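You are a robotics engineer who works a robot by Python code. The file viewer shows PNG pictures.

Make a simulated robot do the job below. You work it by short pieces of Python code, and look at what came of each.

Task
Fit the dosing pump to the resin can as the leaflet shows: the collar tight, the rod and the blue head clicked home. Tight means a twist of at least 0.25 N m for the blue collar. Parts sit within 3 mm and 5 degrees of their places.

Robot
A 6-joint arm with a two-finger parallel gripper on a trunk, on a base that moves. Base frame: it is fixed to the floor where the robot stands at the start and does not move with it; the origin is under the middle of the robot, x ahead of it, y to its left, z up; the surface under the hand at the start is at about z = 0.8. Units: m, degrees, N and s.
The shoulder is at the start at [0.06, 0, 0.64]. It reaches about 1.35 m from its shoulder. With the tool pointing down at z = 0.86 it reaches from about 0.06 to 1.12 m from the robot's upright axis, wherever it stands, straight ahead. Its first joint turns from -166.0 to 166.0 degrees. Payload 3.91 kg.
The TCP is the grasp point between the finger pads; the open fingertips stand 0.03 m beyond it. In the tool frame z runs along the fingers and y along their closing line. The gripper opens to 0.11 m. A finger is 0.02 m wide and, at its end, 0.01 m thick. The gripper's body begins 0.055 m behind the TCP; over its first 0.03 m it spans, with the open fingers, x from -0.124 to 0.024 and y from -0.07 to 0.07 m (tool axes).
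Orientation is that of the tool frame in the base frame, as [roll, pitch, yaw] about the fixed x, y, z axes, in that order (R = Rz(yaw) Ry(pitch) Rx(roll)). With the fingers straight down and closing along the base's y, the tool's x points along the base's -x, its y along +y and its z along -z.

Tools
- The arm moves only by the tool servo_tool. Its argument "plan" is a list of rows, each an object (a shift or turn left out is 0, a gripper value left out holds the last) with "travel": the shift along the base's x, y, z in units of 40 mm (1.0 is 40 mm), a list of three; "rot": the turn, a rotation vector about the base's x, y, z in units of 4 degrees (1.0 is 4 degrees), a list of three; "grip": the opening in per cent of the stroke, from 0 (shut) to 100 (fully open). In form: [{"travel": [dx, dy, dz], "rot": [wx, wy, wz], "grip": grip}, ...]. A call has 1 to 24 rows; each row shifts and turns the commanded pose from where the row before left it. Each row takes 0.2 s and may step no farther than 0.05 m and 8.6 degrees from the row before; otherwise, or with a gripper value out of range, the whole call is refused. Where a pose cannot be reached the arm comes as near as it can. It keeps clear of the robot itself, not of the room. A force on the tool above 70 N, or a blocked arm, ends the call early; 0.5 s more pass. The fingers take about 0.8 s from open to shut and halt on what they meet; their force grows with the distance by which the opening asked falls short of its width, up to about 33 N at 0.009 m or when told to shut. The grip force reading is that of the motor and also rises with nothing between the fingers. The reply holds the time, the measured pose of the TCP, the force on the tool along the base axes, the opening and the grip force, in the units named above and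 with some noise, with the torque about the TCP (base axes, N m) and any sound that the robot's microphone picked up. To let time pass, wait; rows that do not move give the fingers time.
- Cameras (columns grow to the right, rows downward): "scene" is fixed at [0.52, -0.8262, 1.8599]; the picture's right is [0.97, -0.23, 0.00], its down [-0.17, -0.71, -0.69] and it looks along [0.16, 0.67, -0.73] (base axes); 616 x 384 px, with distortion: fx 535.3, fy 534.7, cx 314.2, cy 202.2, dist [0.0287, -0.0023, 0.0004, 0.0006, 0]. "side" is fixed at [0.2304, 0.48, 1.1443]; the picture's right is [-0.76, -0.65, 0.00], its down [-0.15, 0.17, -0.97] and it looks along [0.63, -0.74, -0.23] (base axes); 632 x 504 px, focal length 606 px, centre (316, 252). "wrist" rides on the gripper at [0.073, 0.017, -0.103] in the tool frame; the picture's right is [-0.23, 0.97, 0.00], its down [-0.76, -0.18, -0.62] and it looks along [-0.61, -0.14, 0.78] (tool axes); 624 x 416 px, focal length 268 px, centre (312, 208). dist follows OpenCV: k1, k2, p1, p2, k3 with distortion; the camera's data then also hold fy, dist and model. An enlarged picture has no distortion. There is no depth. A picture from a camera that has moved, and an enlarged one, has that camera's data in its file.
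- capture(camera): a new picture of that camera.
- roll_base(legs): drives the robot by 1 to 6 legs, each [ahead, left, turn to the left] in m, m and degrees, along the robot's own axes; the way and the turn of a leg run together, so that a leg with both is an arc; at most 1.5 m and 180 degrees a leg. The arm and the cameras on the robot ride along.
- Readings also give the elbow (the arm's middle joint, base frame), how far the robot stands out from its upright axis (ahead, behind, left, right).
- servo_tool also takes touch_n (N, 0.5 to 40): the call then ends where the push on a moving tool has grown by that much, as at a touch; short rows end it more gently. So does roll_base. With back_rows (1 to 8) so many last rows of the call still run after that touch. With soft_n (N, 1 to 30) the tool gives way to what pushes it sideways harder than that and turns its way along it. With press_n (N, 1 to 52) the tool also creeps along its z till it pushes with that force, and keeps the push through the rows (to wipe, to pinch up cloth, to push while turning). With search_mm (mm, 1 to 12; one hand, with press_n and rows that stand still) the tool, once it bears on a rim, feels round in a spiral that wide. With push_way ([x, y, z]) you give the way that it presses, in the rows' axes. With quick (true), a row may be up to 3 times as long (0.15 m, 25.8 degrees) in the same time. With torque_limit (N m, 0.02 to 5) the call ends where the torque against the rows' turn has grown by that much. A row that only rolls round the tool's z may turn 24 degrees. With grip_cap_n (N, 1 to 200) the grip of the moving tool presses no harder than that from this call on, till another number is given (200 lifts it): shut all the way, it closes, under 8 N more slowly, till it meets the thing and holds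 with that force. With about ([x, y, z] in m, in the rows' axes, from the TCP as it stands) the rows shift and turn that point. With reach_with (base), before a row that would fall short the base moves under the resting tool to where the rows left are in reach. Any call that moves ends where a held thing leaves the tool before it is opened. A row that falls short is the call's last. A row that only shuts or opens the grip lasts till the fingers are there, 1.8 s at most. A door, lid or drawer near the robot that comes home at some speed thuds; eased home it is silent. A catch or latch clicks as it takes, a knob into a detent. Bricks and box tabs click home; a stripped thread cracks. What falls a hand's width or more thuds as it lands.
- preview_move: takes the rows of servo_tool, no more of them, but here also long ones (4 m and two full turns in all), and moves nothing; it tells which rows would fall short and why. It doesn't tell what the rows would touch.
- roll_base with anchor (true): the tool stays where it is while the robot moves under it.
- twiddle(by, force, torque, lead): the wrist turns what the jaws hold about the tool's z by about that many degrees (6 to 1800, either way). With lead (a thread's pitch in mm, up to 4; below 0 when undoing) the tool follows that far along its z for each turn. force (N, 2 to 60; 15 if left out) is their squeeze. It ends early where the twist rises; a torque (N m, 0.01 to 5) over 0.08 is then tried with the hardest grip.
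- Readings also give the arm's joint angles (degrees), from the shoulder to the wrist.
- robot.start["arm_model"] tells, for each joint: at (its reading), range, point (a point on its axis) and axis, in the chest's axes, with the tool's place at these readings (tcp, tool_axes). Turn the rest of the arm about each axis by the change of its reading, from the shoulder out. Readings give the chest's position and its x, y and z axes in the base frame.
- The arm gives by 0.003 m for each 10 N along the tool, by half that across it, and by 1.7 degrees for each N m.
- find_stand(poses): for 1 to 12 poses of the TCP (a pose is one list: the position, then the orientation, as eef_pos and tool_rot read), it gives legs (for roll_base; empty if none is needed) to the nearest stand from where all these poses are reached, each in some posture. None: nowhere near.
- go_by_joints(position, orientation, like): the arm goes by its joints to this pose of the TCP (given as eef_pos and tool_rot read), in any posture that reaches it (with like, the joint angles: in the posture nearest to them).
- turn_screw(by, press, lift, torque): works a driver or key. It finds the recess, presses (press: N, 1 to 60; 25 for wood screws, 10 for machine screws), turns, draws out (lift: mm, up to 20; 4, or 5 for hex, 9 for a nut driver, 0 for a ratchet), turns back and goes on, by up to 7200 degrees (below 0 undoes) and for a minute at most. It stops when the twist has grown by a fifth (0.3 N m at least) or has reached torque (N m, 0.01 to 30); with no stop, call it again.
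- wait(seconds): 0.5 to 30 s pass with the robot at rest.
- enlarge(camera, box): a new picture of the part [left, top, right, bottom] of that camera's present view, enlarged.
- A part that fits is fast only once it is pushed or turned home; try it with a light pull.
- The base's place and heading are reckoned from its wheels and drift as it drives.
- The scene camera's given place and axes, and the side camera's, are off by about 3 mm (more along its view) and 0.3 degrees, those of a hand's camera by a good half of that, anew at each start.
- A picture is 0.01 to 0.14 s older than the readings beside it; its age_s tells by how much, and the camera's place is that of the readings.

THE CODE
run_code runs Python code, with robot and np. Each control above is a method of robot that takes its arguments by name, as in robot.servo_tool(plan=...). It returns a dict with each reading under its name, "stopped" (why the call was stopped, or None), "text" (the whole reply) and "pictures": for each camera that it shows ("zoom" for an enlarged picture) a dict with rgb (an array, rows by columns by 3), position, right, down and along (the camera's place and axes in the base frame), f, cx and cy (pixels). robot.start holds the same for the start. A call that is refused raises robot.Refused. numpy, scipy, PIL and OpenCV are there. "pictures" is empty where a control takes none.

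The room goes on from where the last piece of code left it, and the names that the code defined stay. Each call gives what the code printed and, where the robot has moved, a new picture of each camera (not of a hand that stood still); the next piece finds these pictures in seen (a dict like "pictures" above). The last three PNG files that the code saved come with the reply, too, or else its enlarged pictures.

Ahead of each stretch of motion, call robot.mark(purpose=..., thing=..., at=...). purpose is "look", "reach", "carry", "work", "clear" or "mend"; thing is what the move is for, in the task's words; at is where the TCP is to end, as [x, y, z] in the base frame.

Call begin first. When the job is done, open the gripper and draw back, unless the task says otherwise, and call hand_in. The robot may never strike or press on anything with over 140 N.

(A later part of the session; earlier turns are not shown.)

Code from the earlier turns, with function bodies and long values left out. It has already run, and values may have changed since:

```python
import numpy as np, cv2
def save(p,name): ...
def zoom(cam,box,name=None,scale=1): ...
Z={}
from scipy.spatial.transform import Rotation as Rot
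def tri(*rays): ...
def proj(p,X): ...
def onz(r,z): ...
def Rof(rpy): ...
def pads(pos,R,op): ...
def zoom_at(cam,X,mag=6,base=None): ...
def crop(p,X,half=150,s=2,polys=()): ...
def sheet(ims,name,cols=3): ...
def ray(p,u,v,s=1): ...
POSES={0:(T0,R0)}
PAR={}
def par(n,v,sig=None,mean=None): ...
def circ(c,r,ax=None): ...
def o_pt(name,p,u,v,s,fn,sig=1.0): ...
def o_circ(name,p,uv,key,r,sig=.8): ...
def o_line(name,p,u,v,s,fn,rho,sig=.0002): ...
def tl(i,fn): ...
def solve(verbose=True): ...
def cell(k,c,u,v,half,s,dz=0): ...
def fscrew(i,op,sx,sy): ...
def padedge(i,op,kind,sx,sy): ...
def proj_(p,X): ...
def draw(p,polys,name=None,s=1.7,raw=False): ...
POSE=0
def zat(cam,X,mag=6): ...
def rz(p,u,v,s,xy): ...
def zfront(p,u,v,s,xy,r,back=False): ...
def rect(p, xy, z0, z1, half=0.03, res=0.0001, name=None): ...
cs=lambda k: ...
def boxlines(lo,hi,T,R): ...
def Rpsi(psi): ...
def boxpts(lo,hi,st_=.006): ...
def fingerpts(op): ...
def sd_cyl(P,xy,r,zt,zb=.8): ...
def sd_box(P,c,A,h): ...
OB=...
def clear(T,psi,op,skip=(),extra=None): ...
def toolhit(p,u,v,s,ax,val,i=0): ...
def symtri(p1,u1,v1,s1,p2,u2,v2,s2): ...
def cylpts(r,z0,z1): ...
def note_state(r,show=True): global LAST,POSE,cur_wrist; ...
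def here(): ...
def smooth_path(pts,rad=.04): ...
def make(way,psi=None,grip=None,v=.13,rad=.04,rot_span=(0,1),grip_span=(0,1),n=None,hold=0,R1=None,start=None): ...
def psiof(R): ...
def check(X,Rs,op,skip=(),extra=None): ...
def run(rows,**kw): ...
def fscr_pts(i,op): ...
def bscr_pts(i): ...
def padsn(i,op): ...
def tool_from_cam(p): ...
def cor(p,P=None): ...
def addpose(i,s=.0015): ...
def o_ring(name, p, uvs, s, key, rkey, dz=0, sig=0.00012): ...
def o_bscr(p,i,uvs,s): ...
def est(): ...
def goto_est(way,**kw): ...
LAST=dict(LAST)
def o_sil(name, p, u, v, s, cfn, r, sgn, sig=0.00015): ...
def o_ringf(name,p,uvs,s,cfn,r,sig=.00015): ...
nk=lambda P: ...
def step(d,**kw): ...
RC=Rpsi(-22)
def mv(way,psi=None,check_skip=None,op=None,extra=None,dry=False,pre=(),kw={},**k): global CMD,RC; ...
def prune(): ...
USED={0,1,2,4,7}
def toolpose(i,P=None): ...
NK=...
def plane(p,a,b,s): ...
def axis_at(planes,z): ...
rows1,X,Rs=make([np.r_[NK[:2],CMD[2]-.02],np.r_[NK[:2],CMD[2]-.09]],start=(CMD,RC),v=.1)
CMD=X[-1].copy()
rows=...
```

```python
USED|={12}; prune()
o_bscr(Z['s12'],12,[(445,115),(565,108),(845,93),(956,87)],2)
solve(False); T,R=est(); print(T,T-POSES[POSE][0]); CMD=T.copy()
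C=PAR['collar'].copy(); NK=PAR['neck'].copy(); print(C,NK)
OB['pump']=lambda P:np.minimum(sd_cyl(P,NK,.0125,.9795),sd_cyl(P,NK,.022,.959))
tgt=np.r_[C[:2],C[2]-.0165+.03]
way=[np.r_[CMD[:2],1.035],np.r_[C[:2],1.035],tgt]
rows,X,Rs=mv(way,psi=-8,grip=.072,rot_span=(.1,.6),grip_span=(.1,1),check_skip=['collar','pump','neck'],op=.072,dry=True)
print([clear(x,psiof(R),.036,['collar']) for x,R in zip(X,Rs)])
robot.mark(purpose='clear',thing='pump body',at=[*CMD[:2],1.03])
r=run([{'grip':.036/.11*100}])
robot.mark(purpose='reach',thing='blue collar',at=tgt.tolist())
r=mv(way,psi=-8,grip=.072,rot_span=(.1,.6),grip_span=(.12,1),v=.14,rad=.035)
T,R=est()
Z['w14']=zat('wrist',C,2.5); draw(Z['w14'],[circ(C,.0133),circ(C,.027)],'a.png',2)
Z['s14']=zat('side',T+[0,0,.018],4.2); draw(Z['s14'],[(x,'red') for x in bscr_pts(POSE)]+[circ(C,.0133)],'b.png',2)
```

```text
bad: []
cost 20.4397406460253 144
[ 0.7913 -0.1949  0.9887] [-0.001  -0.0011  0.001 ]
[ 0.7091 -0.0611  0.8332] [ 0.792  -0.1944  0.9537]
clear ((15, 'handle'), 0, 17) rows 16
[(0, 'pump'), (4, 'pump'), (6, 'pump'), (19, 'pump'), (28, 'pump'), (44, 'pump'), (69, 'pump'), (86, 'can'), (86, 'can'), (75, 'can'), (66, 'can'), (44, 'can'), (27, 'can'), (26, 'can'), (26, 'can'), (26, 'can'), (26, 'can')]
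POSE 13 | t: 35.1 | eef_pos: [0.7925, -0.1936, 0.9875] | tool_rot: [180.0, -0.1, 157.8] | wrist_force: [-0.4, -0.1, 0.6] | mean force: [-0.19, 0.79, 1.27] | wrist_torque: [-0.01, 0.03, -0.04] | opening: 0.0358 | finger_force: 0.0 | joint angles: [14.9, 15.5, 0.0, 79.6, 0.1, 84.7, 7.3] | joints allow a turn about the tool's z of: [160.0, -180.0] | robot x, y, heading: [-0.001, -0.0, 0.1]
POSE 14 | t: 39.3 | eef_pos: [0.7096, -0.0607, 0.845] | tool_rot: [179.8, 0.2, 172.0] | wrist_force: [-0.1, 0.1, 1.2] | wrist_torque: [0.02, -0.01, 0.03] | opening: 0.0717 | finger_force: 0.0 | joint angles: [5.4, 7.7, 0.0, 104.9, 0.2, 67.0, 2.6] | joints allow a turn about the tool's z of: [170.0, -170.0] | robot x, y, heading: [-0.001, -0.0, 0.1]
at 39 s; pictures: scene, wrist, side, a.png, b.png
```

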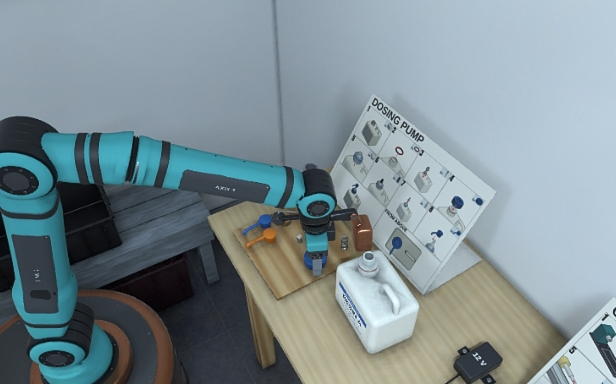

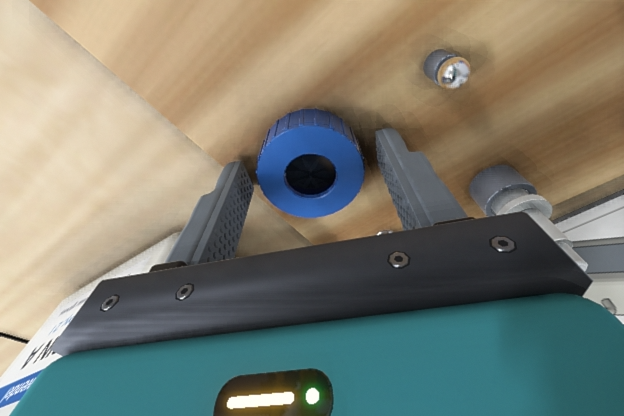

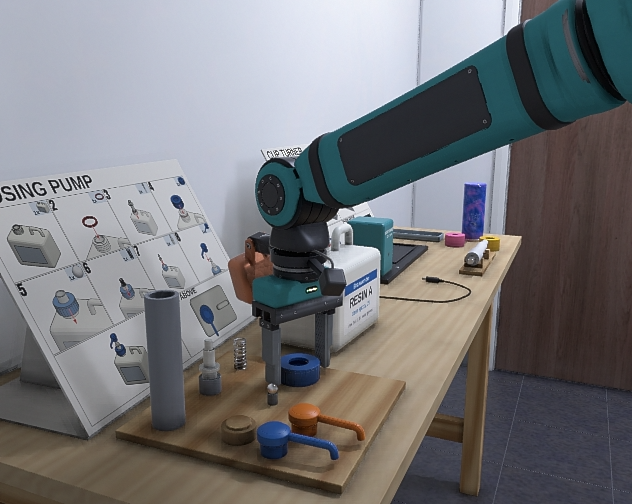

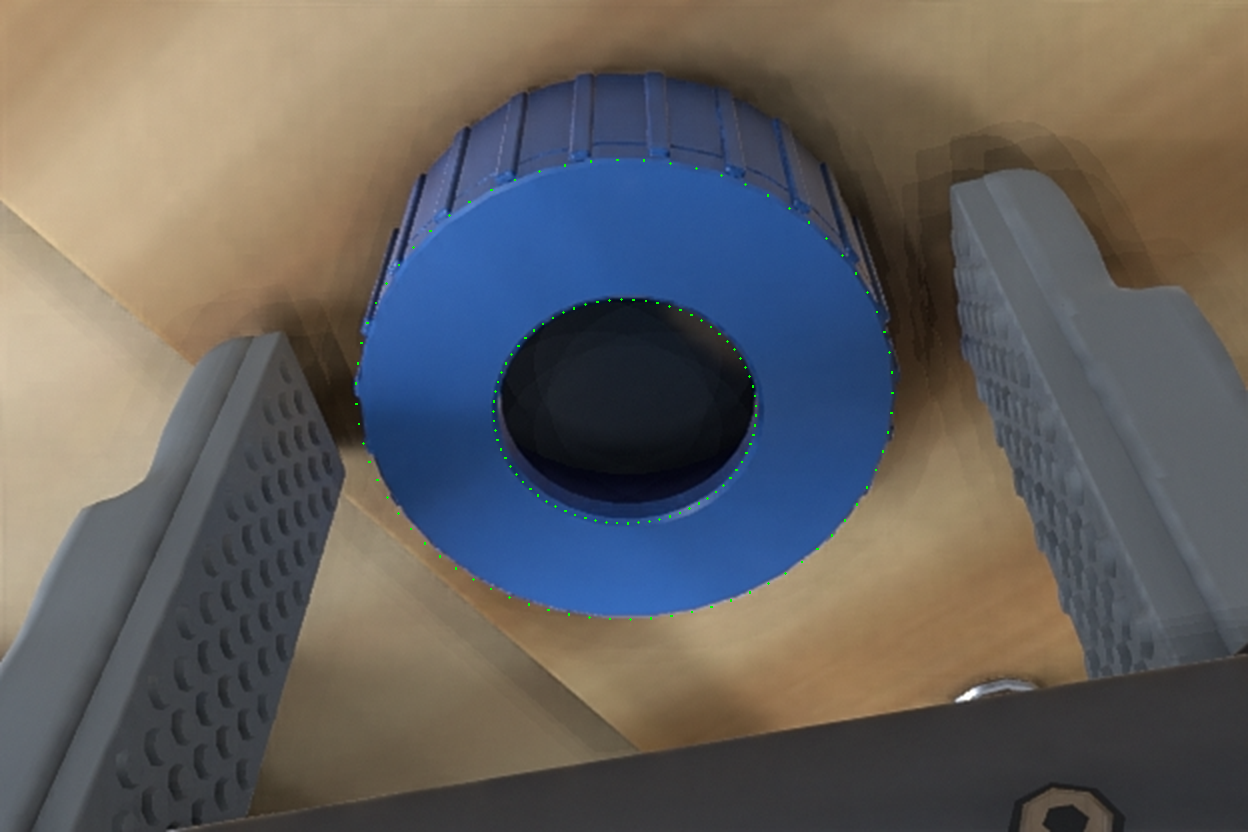

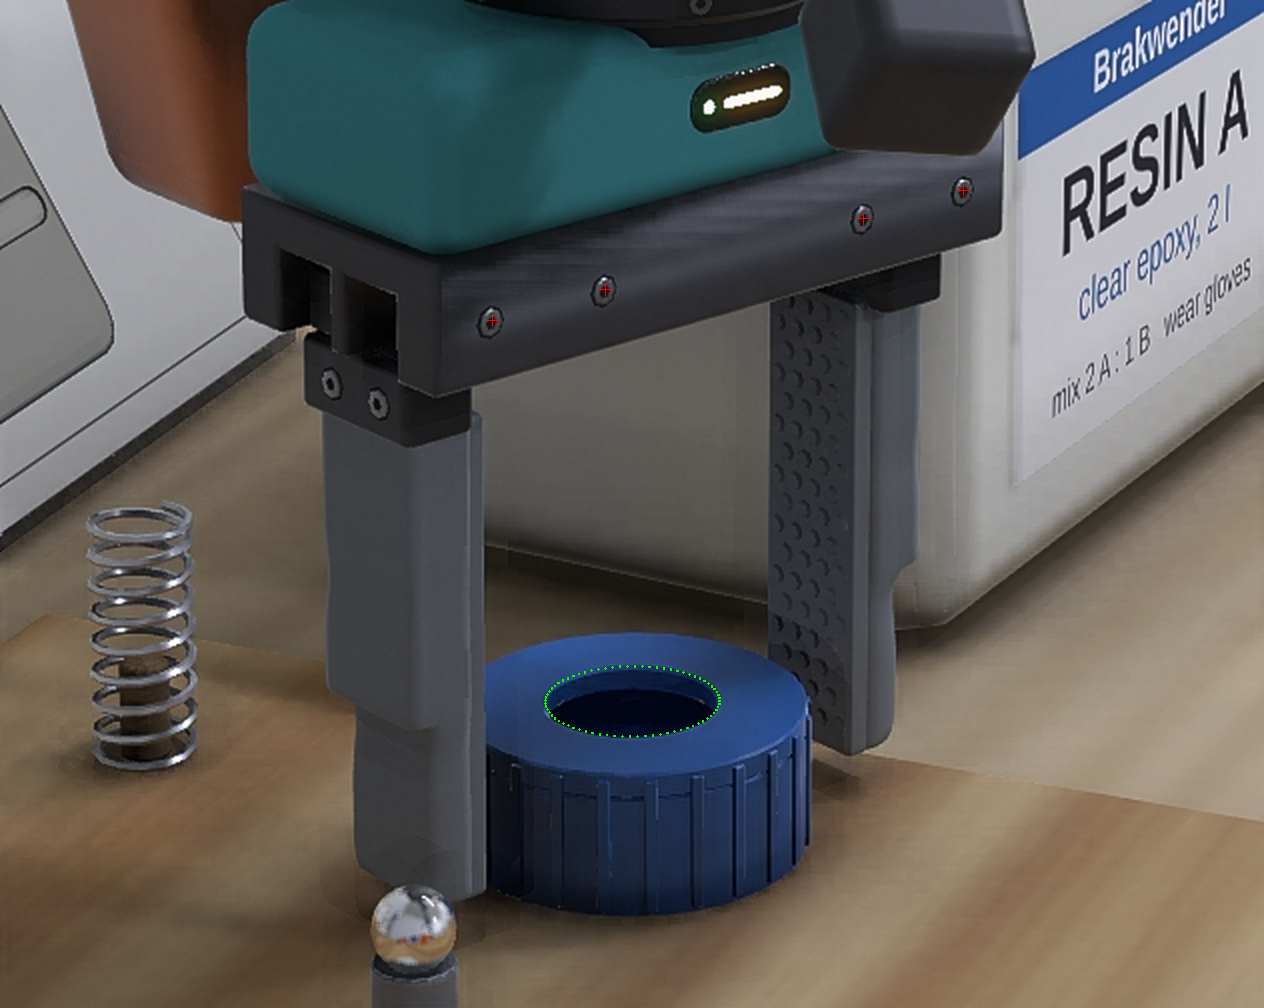

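```python
USED|={14}; prune()
o_bscr(Z['s14'],14,[(490,322),(604,290),(863,219),(962,191)],2)
par('col_r',.0268,.0004); par('col_h',.0135,.0005)
o_ringf('c14',Z['w14'],[(362,392),(893,385),(628,617),(625,159)],2,lambda P:P['collar']-[0,0,.0002],'col_r',sig=.0002)
o_ringf('c14b',Z['w14'],[(496,408),(762,408),(630,523),(628,296)],2,lambda P:P['collar'],'col_h',sig=.0002)
PT=NK+[0,0,.025]
Z['w14b']=zat('wrist',PAR['ball'],6); Z['s14p']=zat('side',PT,6); Z['c14p']=zat('scene',PT,6)
def cropz(p,X,polys,half=100,s=5):
    im=draw(p,polys,s=s); u,v=proj_(p,X)[0]*s; l,t=int(u-half*s),int(v-half*s)
    p['_off']=(l,t,s); return im.crop((l,t,l+2*half*s,t+2*half*s))
def uvs(p,L):
    l,t,s=p['_off']; return [((u+l+.5)/s-.5,(v+t+.5)/s-.5) for u,v in L]
cropz(Z['s14p'],PT,[circ(PT,.0125)]).save('a.png'); cropz(Z['c14p'],PT,[circ(PT,.0125)],80,6).save('b.png'); draw(Z['w14b'],[np.array([PAR['ball']])],'c.png',2)
```

```text
at 39 s; pictures: a.png, b.png, c.png
```

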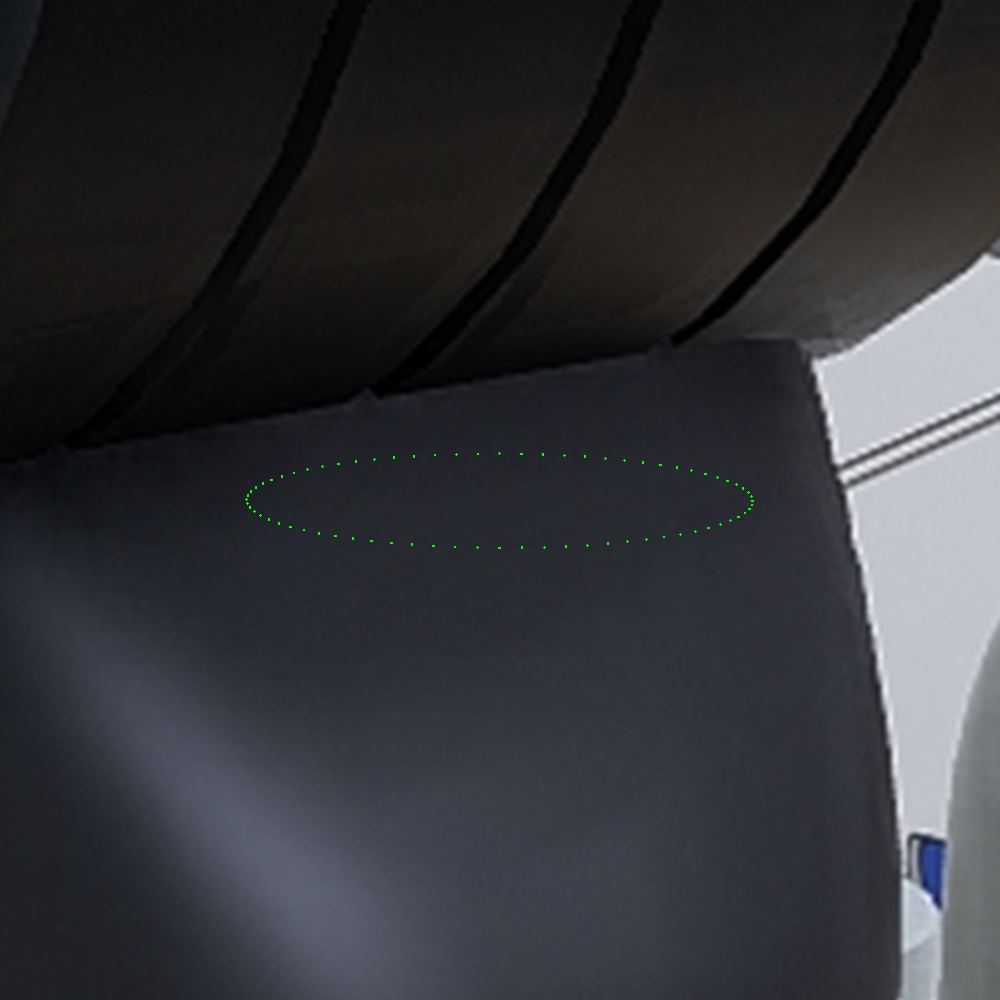

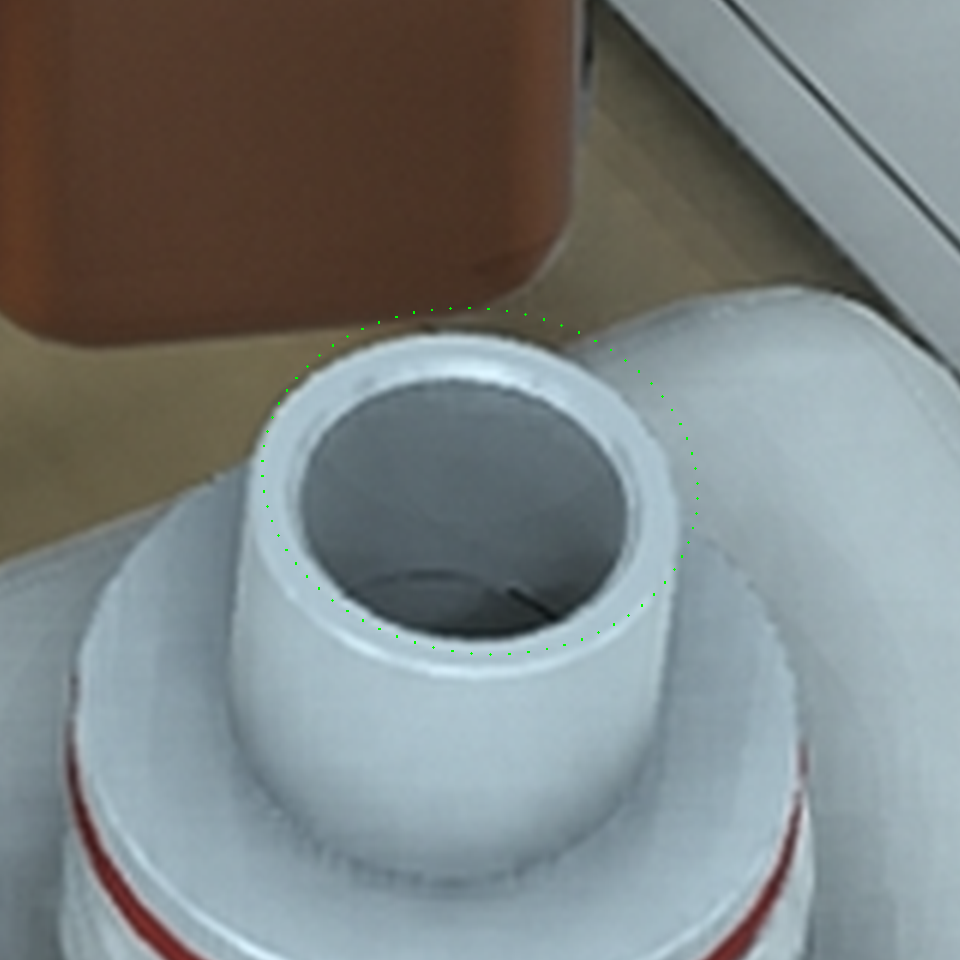

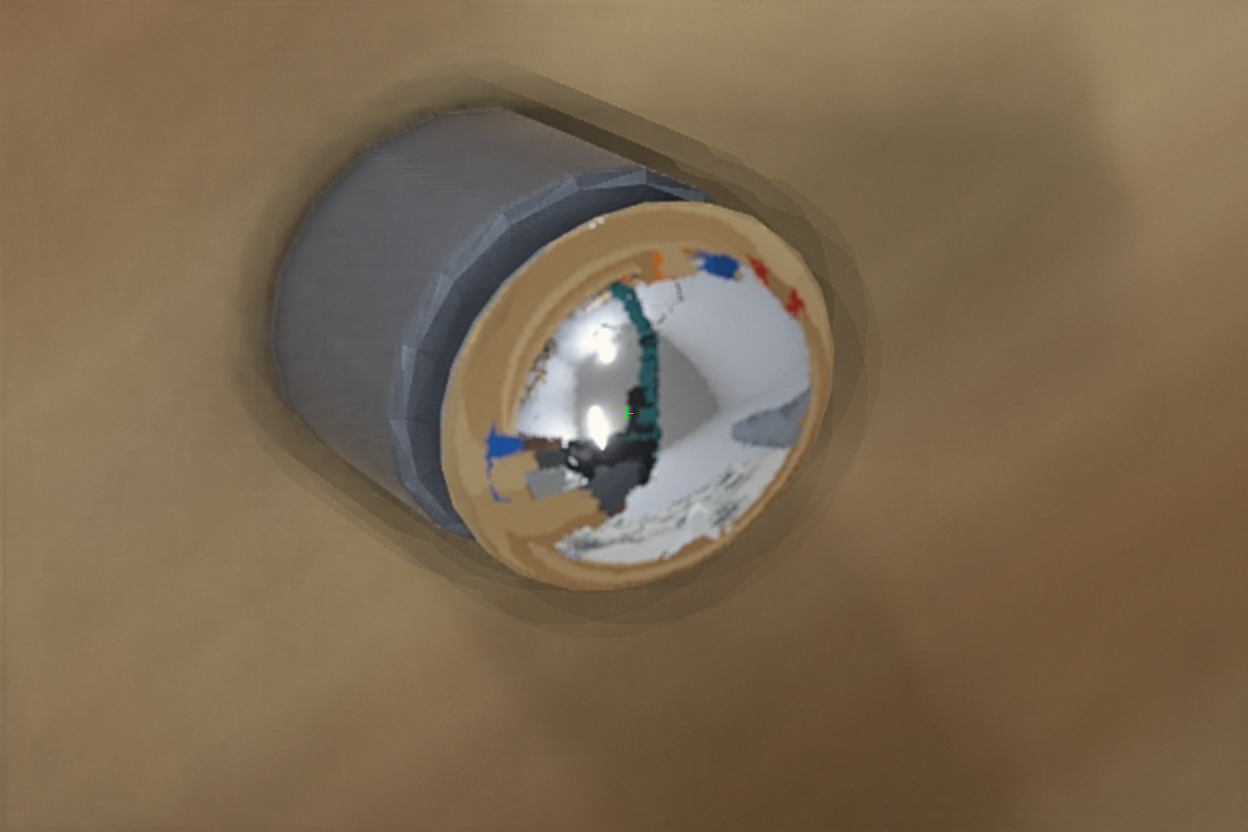

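```python
o_pt('ball14',Z['w14b'],636,395,2,lambda P:P['ball'],sig=2.5)
par('ptop',PT)
o_circ('pt_c',Z['c14p'],np.array(uvs(Z['c14p'],[(466,505)])[0])+.5,'ptop',.0125,sig=.5)
o_sil('pt_s',Z['s12'],710,560,2,lambda P:P['ptop'],'tube_r',1)
o_ringf('pt_s2',Z['s12'],[(635,530),(635,557)],2,lambda P:P['ptop'],'tube_r',sig=.0002)
solve(False); T,R=est(); C=PAR['collar'].copy(); NK=PAR['neck'].copy(); PT=PAR['ptop'].copy()
print('collar in tool',R.T@(C-T)*1000,'tube-neck',(PT-NK)*1000,'ball',PAR['ball'],PAR['col_r'],PAR['col_h'],T-CMD)
```

```text
bad: []
cost 23.493540330581858 164
collar in tool [ 0.4245  0.3612 13.1287] tube-neck [-0.7706 -0.5077 24.1083] ball [0.6863 0.0104 0.8293] [0.0267] [0.0134] [ 0.0004 -0.0003 -0.0003]
at 39 s; pictures: none, as the robot has not moved
```

```python
CMD=T.copy(); d=np.r_[C[:2]-T[:2],0]*1000
robot.mark(purpose='reach',thing='blue collar',at=(CMD+d/1000).tolist())
r=run([step(d,grip=.061/.11*100),{'grip':0}],grip_cap_n=20); CMD=CMD+d/1000
if .05<LAST['opening']<.057:
    del OB['collar']
    xy=(PT[:2]*2+NK[:2])/3
    robot.mark(purpose='carry',thing='blue collar',at=[*xy,.985])
    ex=np.vstack([circ([0,0,-.0366],.0275)])
    r=mv([np.r_[CMD[:2],1.04],np.r_[xy,1.05],np.r_[xy,.9975]],rad=.03,v=.13,check_skip=[],extra=ex)
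    T,R=est(); ch=T+R@[0,0,.0131]
    Z['w16']=zat('wrist',ch,2.5); draw(Z['w16'],[circ(ch,.0134),circ(ch,.0267),(circ(PT,.0125),'red')],'a.png',2)
    Z['s16']=zat('side',T+[0,0,.008],4.2); draw(Z['s16'],[(x,'red') for x in bscr_pts(POSE)]+[circ(ch,.0134)],'b.png',2)
    Z['c16']=zat('scene',ch,6); cropz(Z['c16'],ch-[0,0,.012],[circ(ch,.0267)],125,4).save('c.png')
```

```text
POSE 15 | t: 40.6 | eef_pos: [0.709, -0.0608, 0.8465] | tool_rot: [179.8, 0.0, 171.9] | wrist_force: [-0.2, -0.2, 0.2] | wrist_torque: [0.04, 0.01, 0.0] | opening: 0.0533 | finger_force: 19.6 | joint angles: [5.4, 7.7, 0.0, 104.8, 0.2, 67.2, 2.6] | joints allow a turn about the tool's z of: [170.0, -170.0] | robot x, y, heading: [-0.001, -0.0, 0.1]
clear ((5, 'pump'), 17, 18) rows 17
POSE 16 | t: 44.8 | eef_pos: [0.7919, -0.1945, 0.9974] | tool_rot: [179.7, 0.0, 171.9] | wrist_force: [0.4, 0.3, -1.0] | wrist_torque: [-0.02, 0.01, 0.01] | opening: 0.0532 | finger_force: 19.6 | joint angles: [15.0, 15.6, 0.0, 78.4, 0.3, 85.8, -6.9] | joints allow a turn about the tool's z of: [180.0, -160.0] | robot x, y, heading: [-0.001, -0.0, 0.1]
at 45 s; pictures: scene, wrist, side, a.png, b.png, c.png
```

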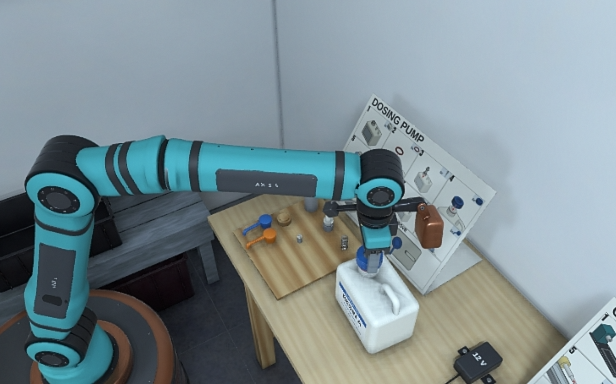

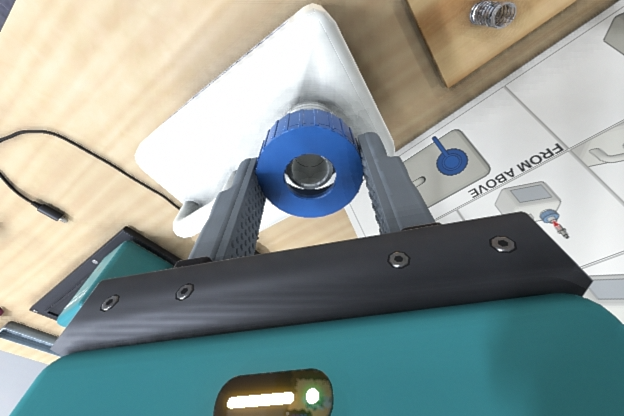

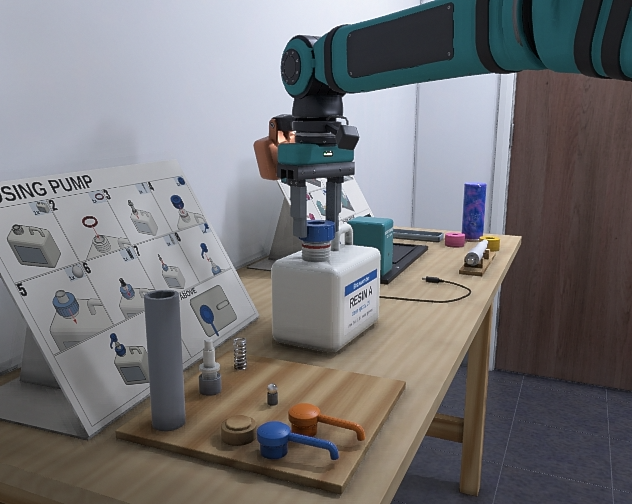

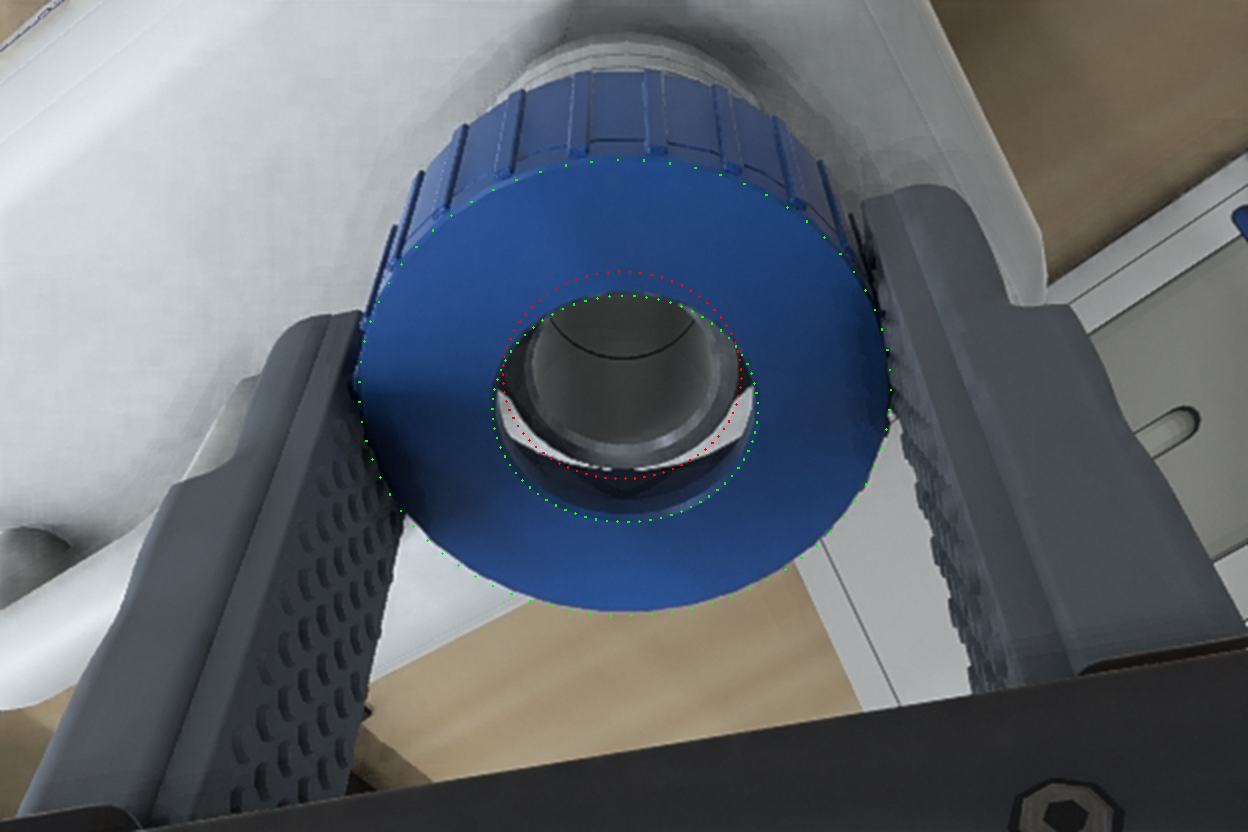

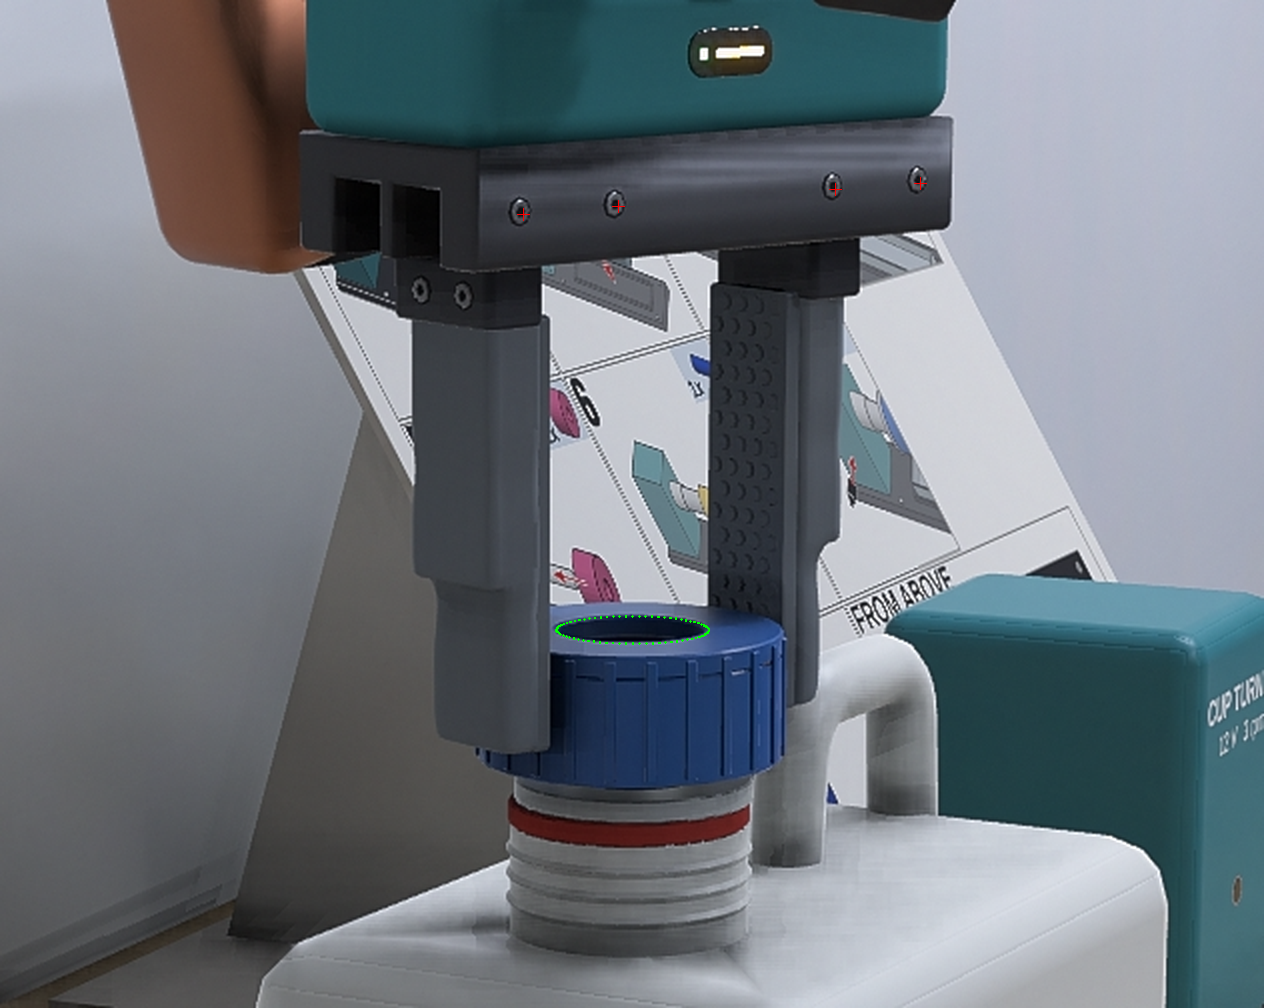

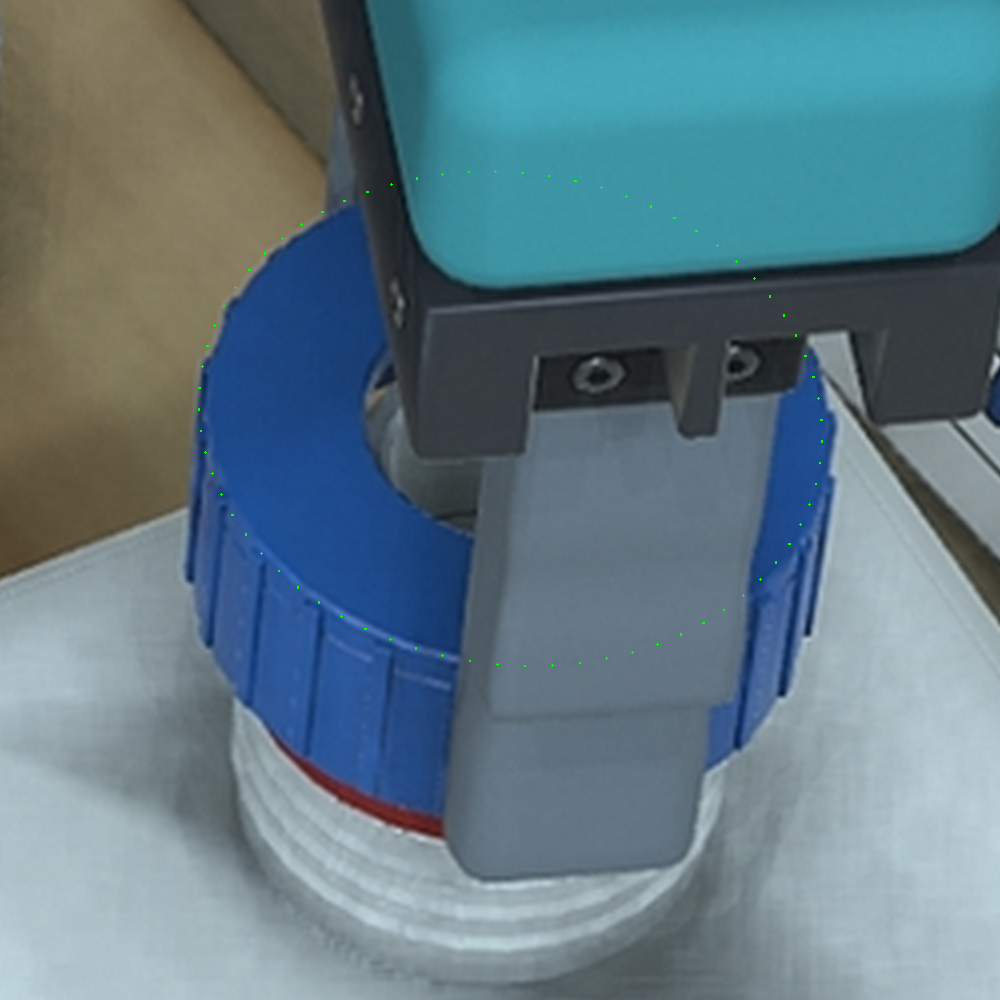

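```python
USED|={16}; prune()
o_bscr(Z['s16'],16,[(520,211),(615,203),(832,186),(917,179)],2)
o_pt('fs9',Z['s16'],421,289,2,fscrew(16,.0532,-1,1),sig=1.5); o_pt('fs10',Z['s16'],463,296,2,fscrew(16,.0532,1,1),sig=1.5)
o_pt('fs11',Z['c16'],*uvs(Z['c16'],[(598,374)])[0],1,fscrew(16,.0532,1,-1),sig=1)
par('ch',[0,0,.0131],[.002,.0002,.002]); chf=tl(16,lambda P:P['ch'])
o_ringf('c16',Z['w16'],[(360,388),(890,382),(626,611),(622,155)],2,tl(16,lambda P:P['ch']+[0,0,.0002]),'col_r',sig=.0002)
o_ringf('c16b',Z['w16'],[(495,403),(758,403),(627,517),(626,291)],2,chf,'col_h',sig=.0002)
o_ringf('c16s',Z['s16'],[(632,604),(632,656)],2,chf,'col_r',sig=.0002)
o_sil('c16s1',Z['s16'],474,755,2,chf,.0274,-1,.0003); o_sil('c16s2',Z['s16'],786,700,2,chf,.0274,1,.0003)
for n,(u,v,sg) in enumerate([(187,540,-1),(834,430,1)]): o_sil(('c16c',n),Z['c16'],*uvs(Z['c16'],[(u,v)])[0],1,chf,.0274,sg,.0003)
o_ringf('t16',Z['w16'],[(503,360),(739,360),(620,466),(550,447),(690,444)],2,lambda P:P['ptop']-[0,0,.0003],'tube_r',sig=.0002)
solve(False); T,R=est(); NK=PAR['neck'].copy(); PT=PAR['ptop'].copy(); ch=chf(PAR)
print(PAR['ch']*1000,'collar-neck',(ch-NK)*1000,'tube-neck',(PT-NK)*1000,T-CMD,Rot.from_matrix(R).as_euler('xyz',degrees=True))
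```

```text
bad: []
cost 28.8645046764404 197
[ 0.195   0.0862 13.5577] collar-neck [ 0.142  -0.2454 30.7343] tube-neck [-0.8175 -0.4565 24.0873] [ 0.0008 -0.0002  0.0005] [179.6977   0.0067 171.905 ]
at 45 s; pictures: none, as the robot has not moved
```

```python
rows=[step([-.4,0,-1.5])]+[step([0,0,-2])]*10+[step([0,0,-1])]*2
r=run(rows,touch_n=4)
T,R=est()
Z['s17']=zat('side',NK+[0,0,.01],6); rect(Z['s17'],NK,.92,1.0,.04,name='a.png')
Z['w17']=zat('wrist',T-[0,0,.013],2.5); draw(Z['w17'],[],'b.png',2)
```

```text
POSE 17 | t: 46.9 | eef_pos: [0.7909, -0.1931, 0.9857] | tool_rot: [179.7, 0.1, 171.9] | wrist_force: [1.5, -1.1, -0.7] | wrist_torque: [-0.01, -0.02, 0.0] | opening: 0.0531 | finger_force: 18.7 | joint angles: [14.9, 15.4, 0.0, 79.9, 0.3, 84.5, -6.8] | joints allow a turn about the tool's z of: [180.0, -160.0] | robot x, y, heading: [-0.001, -0.0, 0.1] | stopped in row 8: the force on the tool changed by as much as was asked; the commanded pose now lies on the row's line, as far along as the tool got
at 47 s; pictures: scene, wrist, side, a.png, b.png
```

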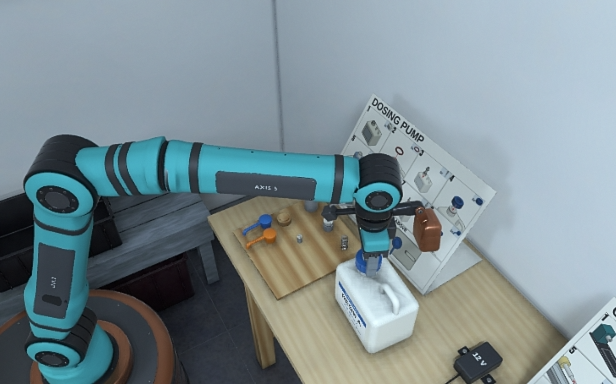

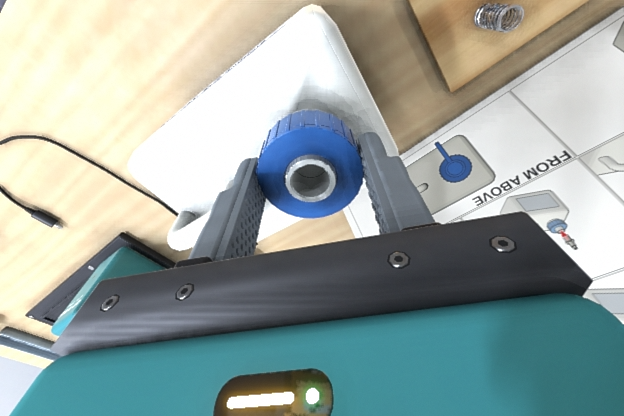

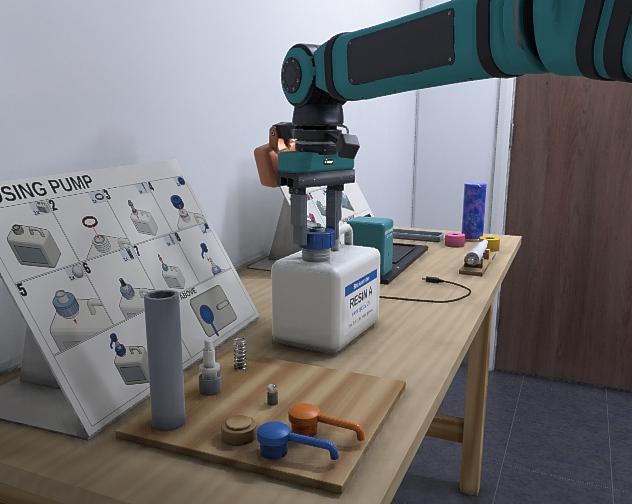

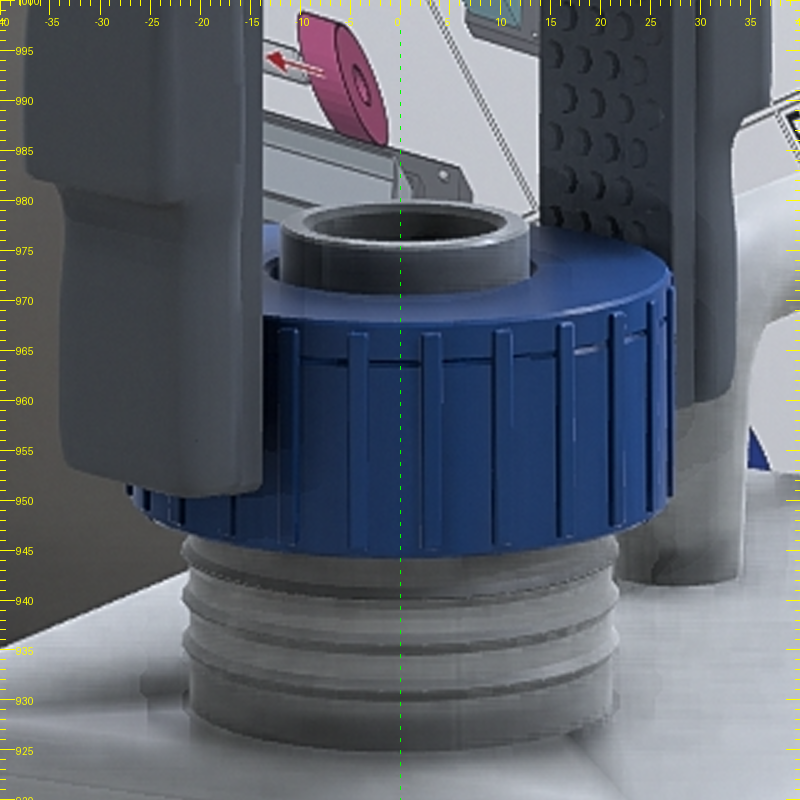

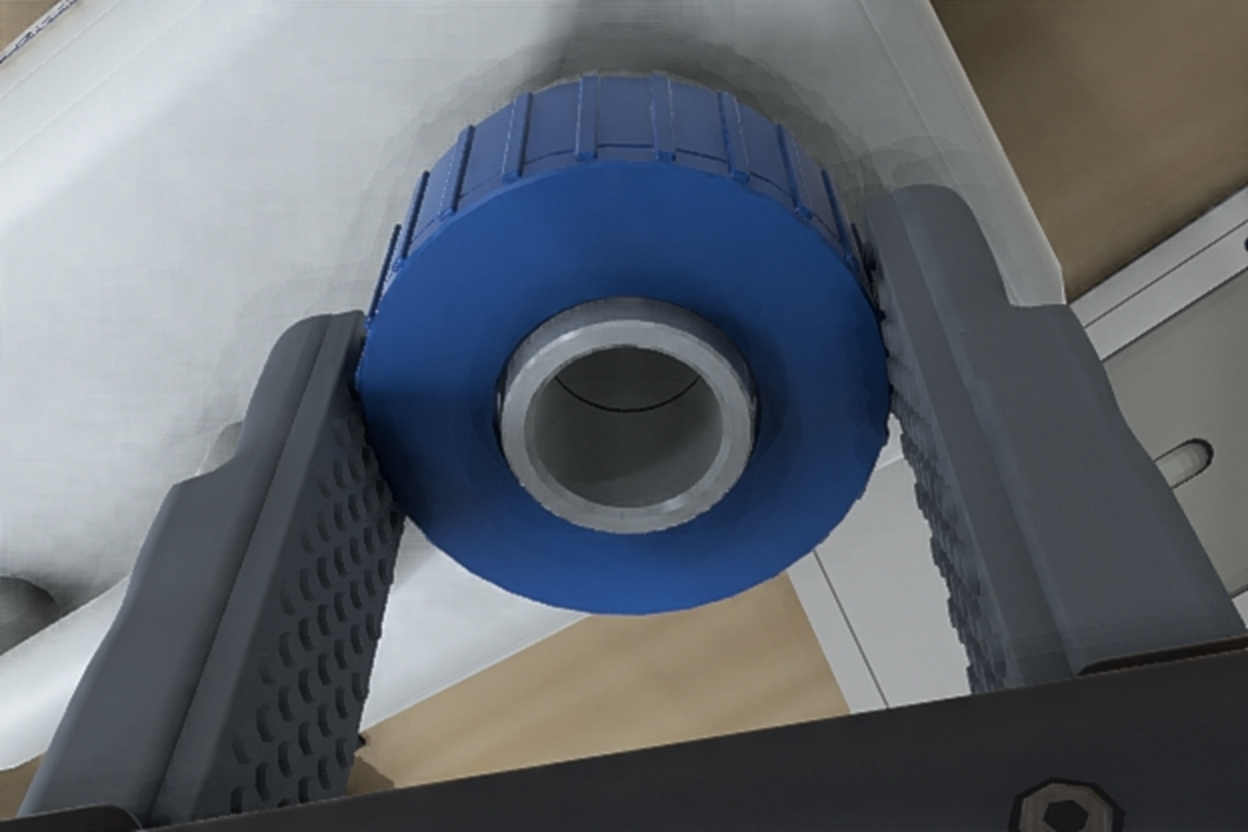

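```python
robot.mark(purpose='work',thing='blue collar',at=[*NK[:2],.975])
ang=[6,12,16,18,18,18,18,18,16,12,6]
rows=[{'rot':[0,0,-a/4]} for a in ang]
print(robot.preview_move(plan=rows)['text'])
r=run(rows,press_n=5,torque_limit=.2)
Z['s18']=zat('side',NK+[0,0,.01],6); rect(Z['s18'],NK,.92,1.0,.04,name='a.png')
```

```text
every row is in reach
POSE 18 | t: 49.7 | eef_pos: [0.7917, -0.1938, 0.9846] | tool_rot: [179.8, 0.0, 14.3] | wrist_force: [4.1, 0.3, 4.2] | wrist_torque: [-0.06, -0.06, 0.07] | opening: 0.0531 | finger_force: 18.8 | joint angles: [14.8, 15.4, 0.0, 80.0, -0.1, 84.2, 151.0] | joints allow a turn about the tool's z of: [20.0, -320.0] | robot x, y, heading: [-0.001, -0.0, 0.1]
at 50 s; pictures: scene, wrist, side, a.png
```

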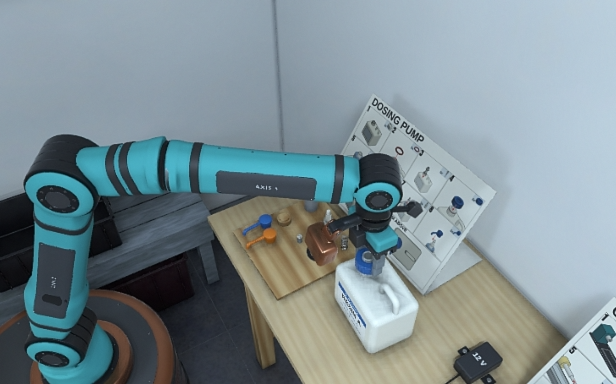

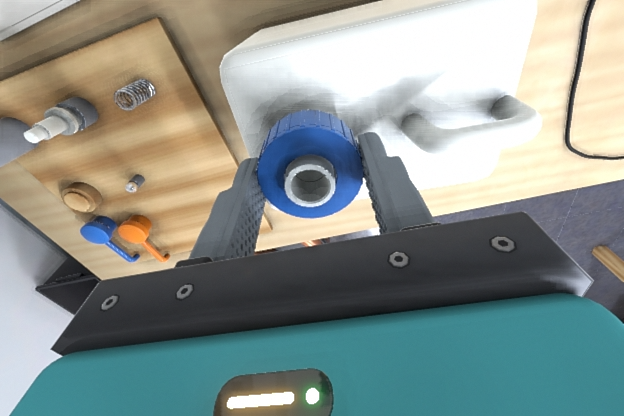

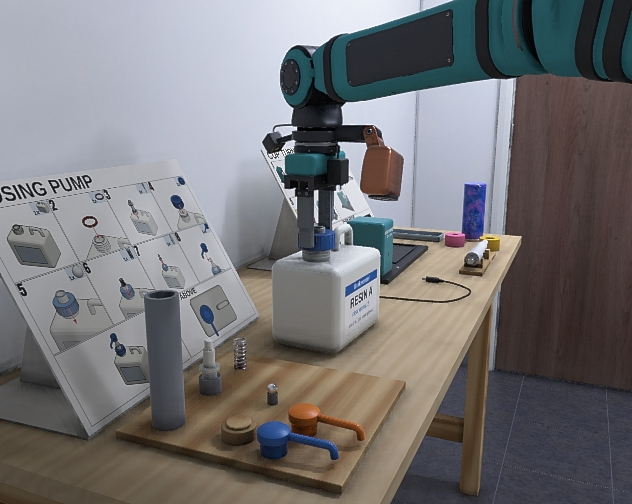

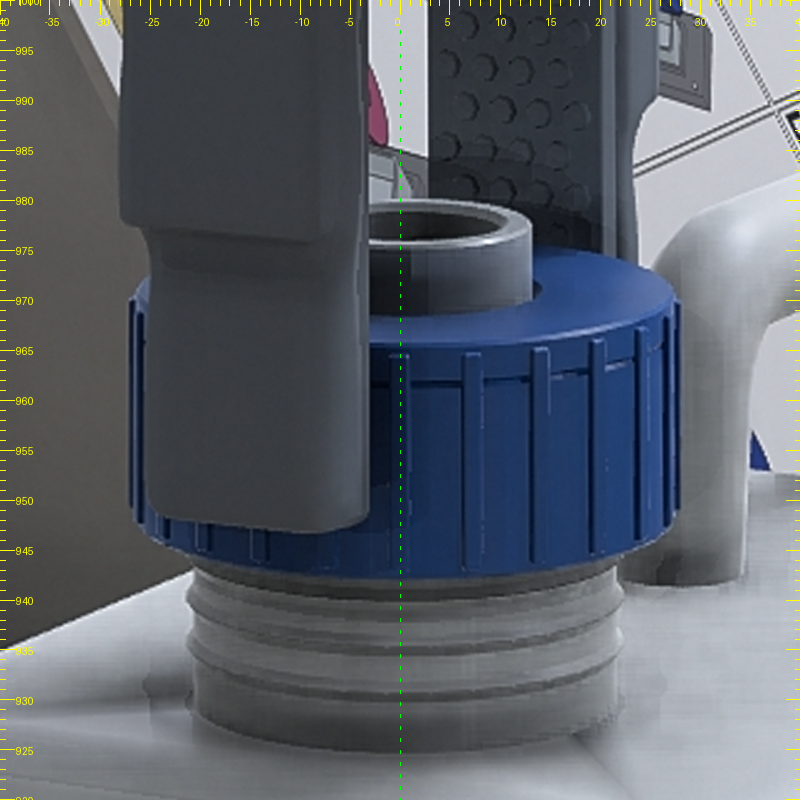

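```python
r=run([step([.5,0,.8])])
r=note_state(robot.twiddle(by=1000,force=15,torque=.33,lead=4))
print(r['text'])
Z['s20']=zat('side',NK+[0,0,.01],6); rect(Z['s20'],NK,.92,1.0,.04,name='a.png')
```

```text
POSE 19 | t: 50.0 | eef_pos: [0.7917, -0.1938, 0.9846] | tool_rot: [179.8, 0.0, 14.3] | wrist_force: [4.4, 0.9, 2.2] | wrist_torque: [0.01, -0.04, 0.05] | opening: 0.0531 | finger_force: 19.2 | joint angles: [14.8, 15.4, 0.0, 80.0, -0.1, 84.2, 151.1] | joints allow a turn about the tool's z of: [20.0, -320.0] | robot x, y, heading: [-0.001, -0.0, 0.1]
POSE 20 | t: 111.9 | eef_pos: [0.792, -0.1938, 0.9744] | tool_rot: [-179.4, -0.9, 153.3] | wrist_force: [-1.2, -0.2, 0.0] | mean force: [-0.59, 0.16, 0.04] | wrist_torque: [-0.03, 0.01, 0.0] | opening: 0.0678 | finger_force: 0.2 | joint angles: [14.7, 15.9, 0.0, 80.3, -0.4, 84.6, 11.8] | robot x, y, heading: [-0.001, -0.0, 0.1] | fingers rolled: 748.0 | strokes: 7 | stopped: the twist at the wrist rose to the torque asked for
t: 111.9
eef_pos: [0.792, -0.1938, 0.9744]
tool_rot: [-179.4, -0.9, 153.3]
wrist_force: [-1.2, -0.2, 0.0]
mean force: [-0.59, 0.16, 0.04]
wrist_torque: [-0.03, 0.01, 0.0]
opening: 0.0678
finger_force: 0.2
joint angles: [14.7, 15.9, 0.0, 80.3, -0.4, 84.6, 11.8]
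elbow: [0.2605, -0.0514, 1.1953]
robot x, y, heading: [-0.001, -0.0, 0.1]
stands out: [0.918, 0.305, 0.305, 0.305]
chest position: [0.0635, -0.001, 0.6387]
chest axes: [[1.0, 0.0, -0.0043], [0.0, 1.0, 0.0009], [0.0043, -0.0009, 1.0]]
fingers rolled: 748.0
strokes: 7
stopped: the twist at the wrist rose to the torque asked for
at 112 s; pictures: scene, wrist, side, a.png
```

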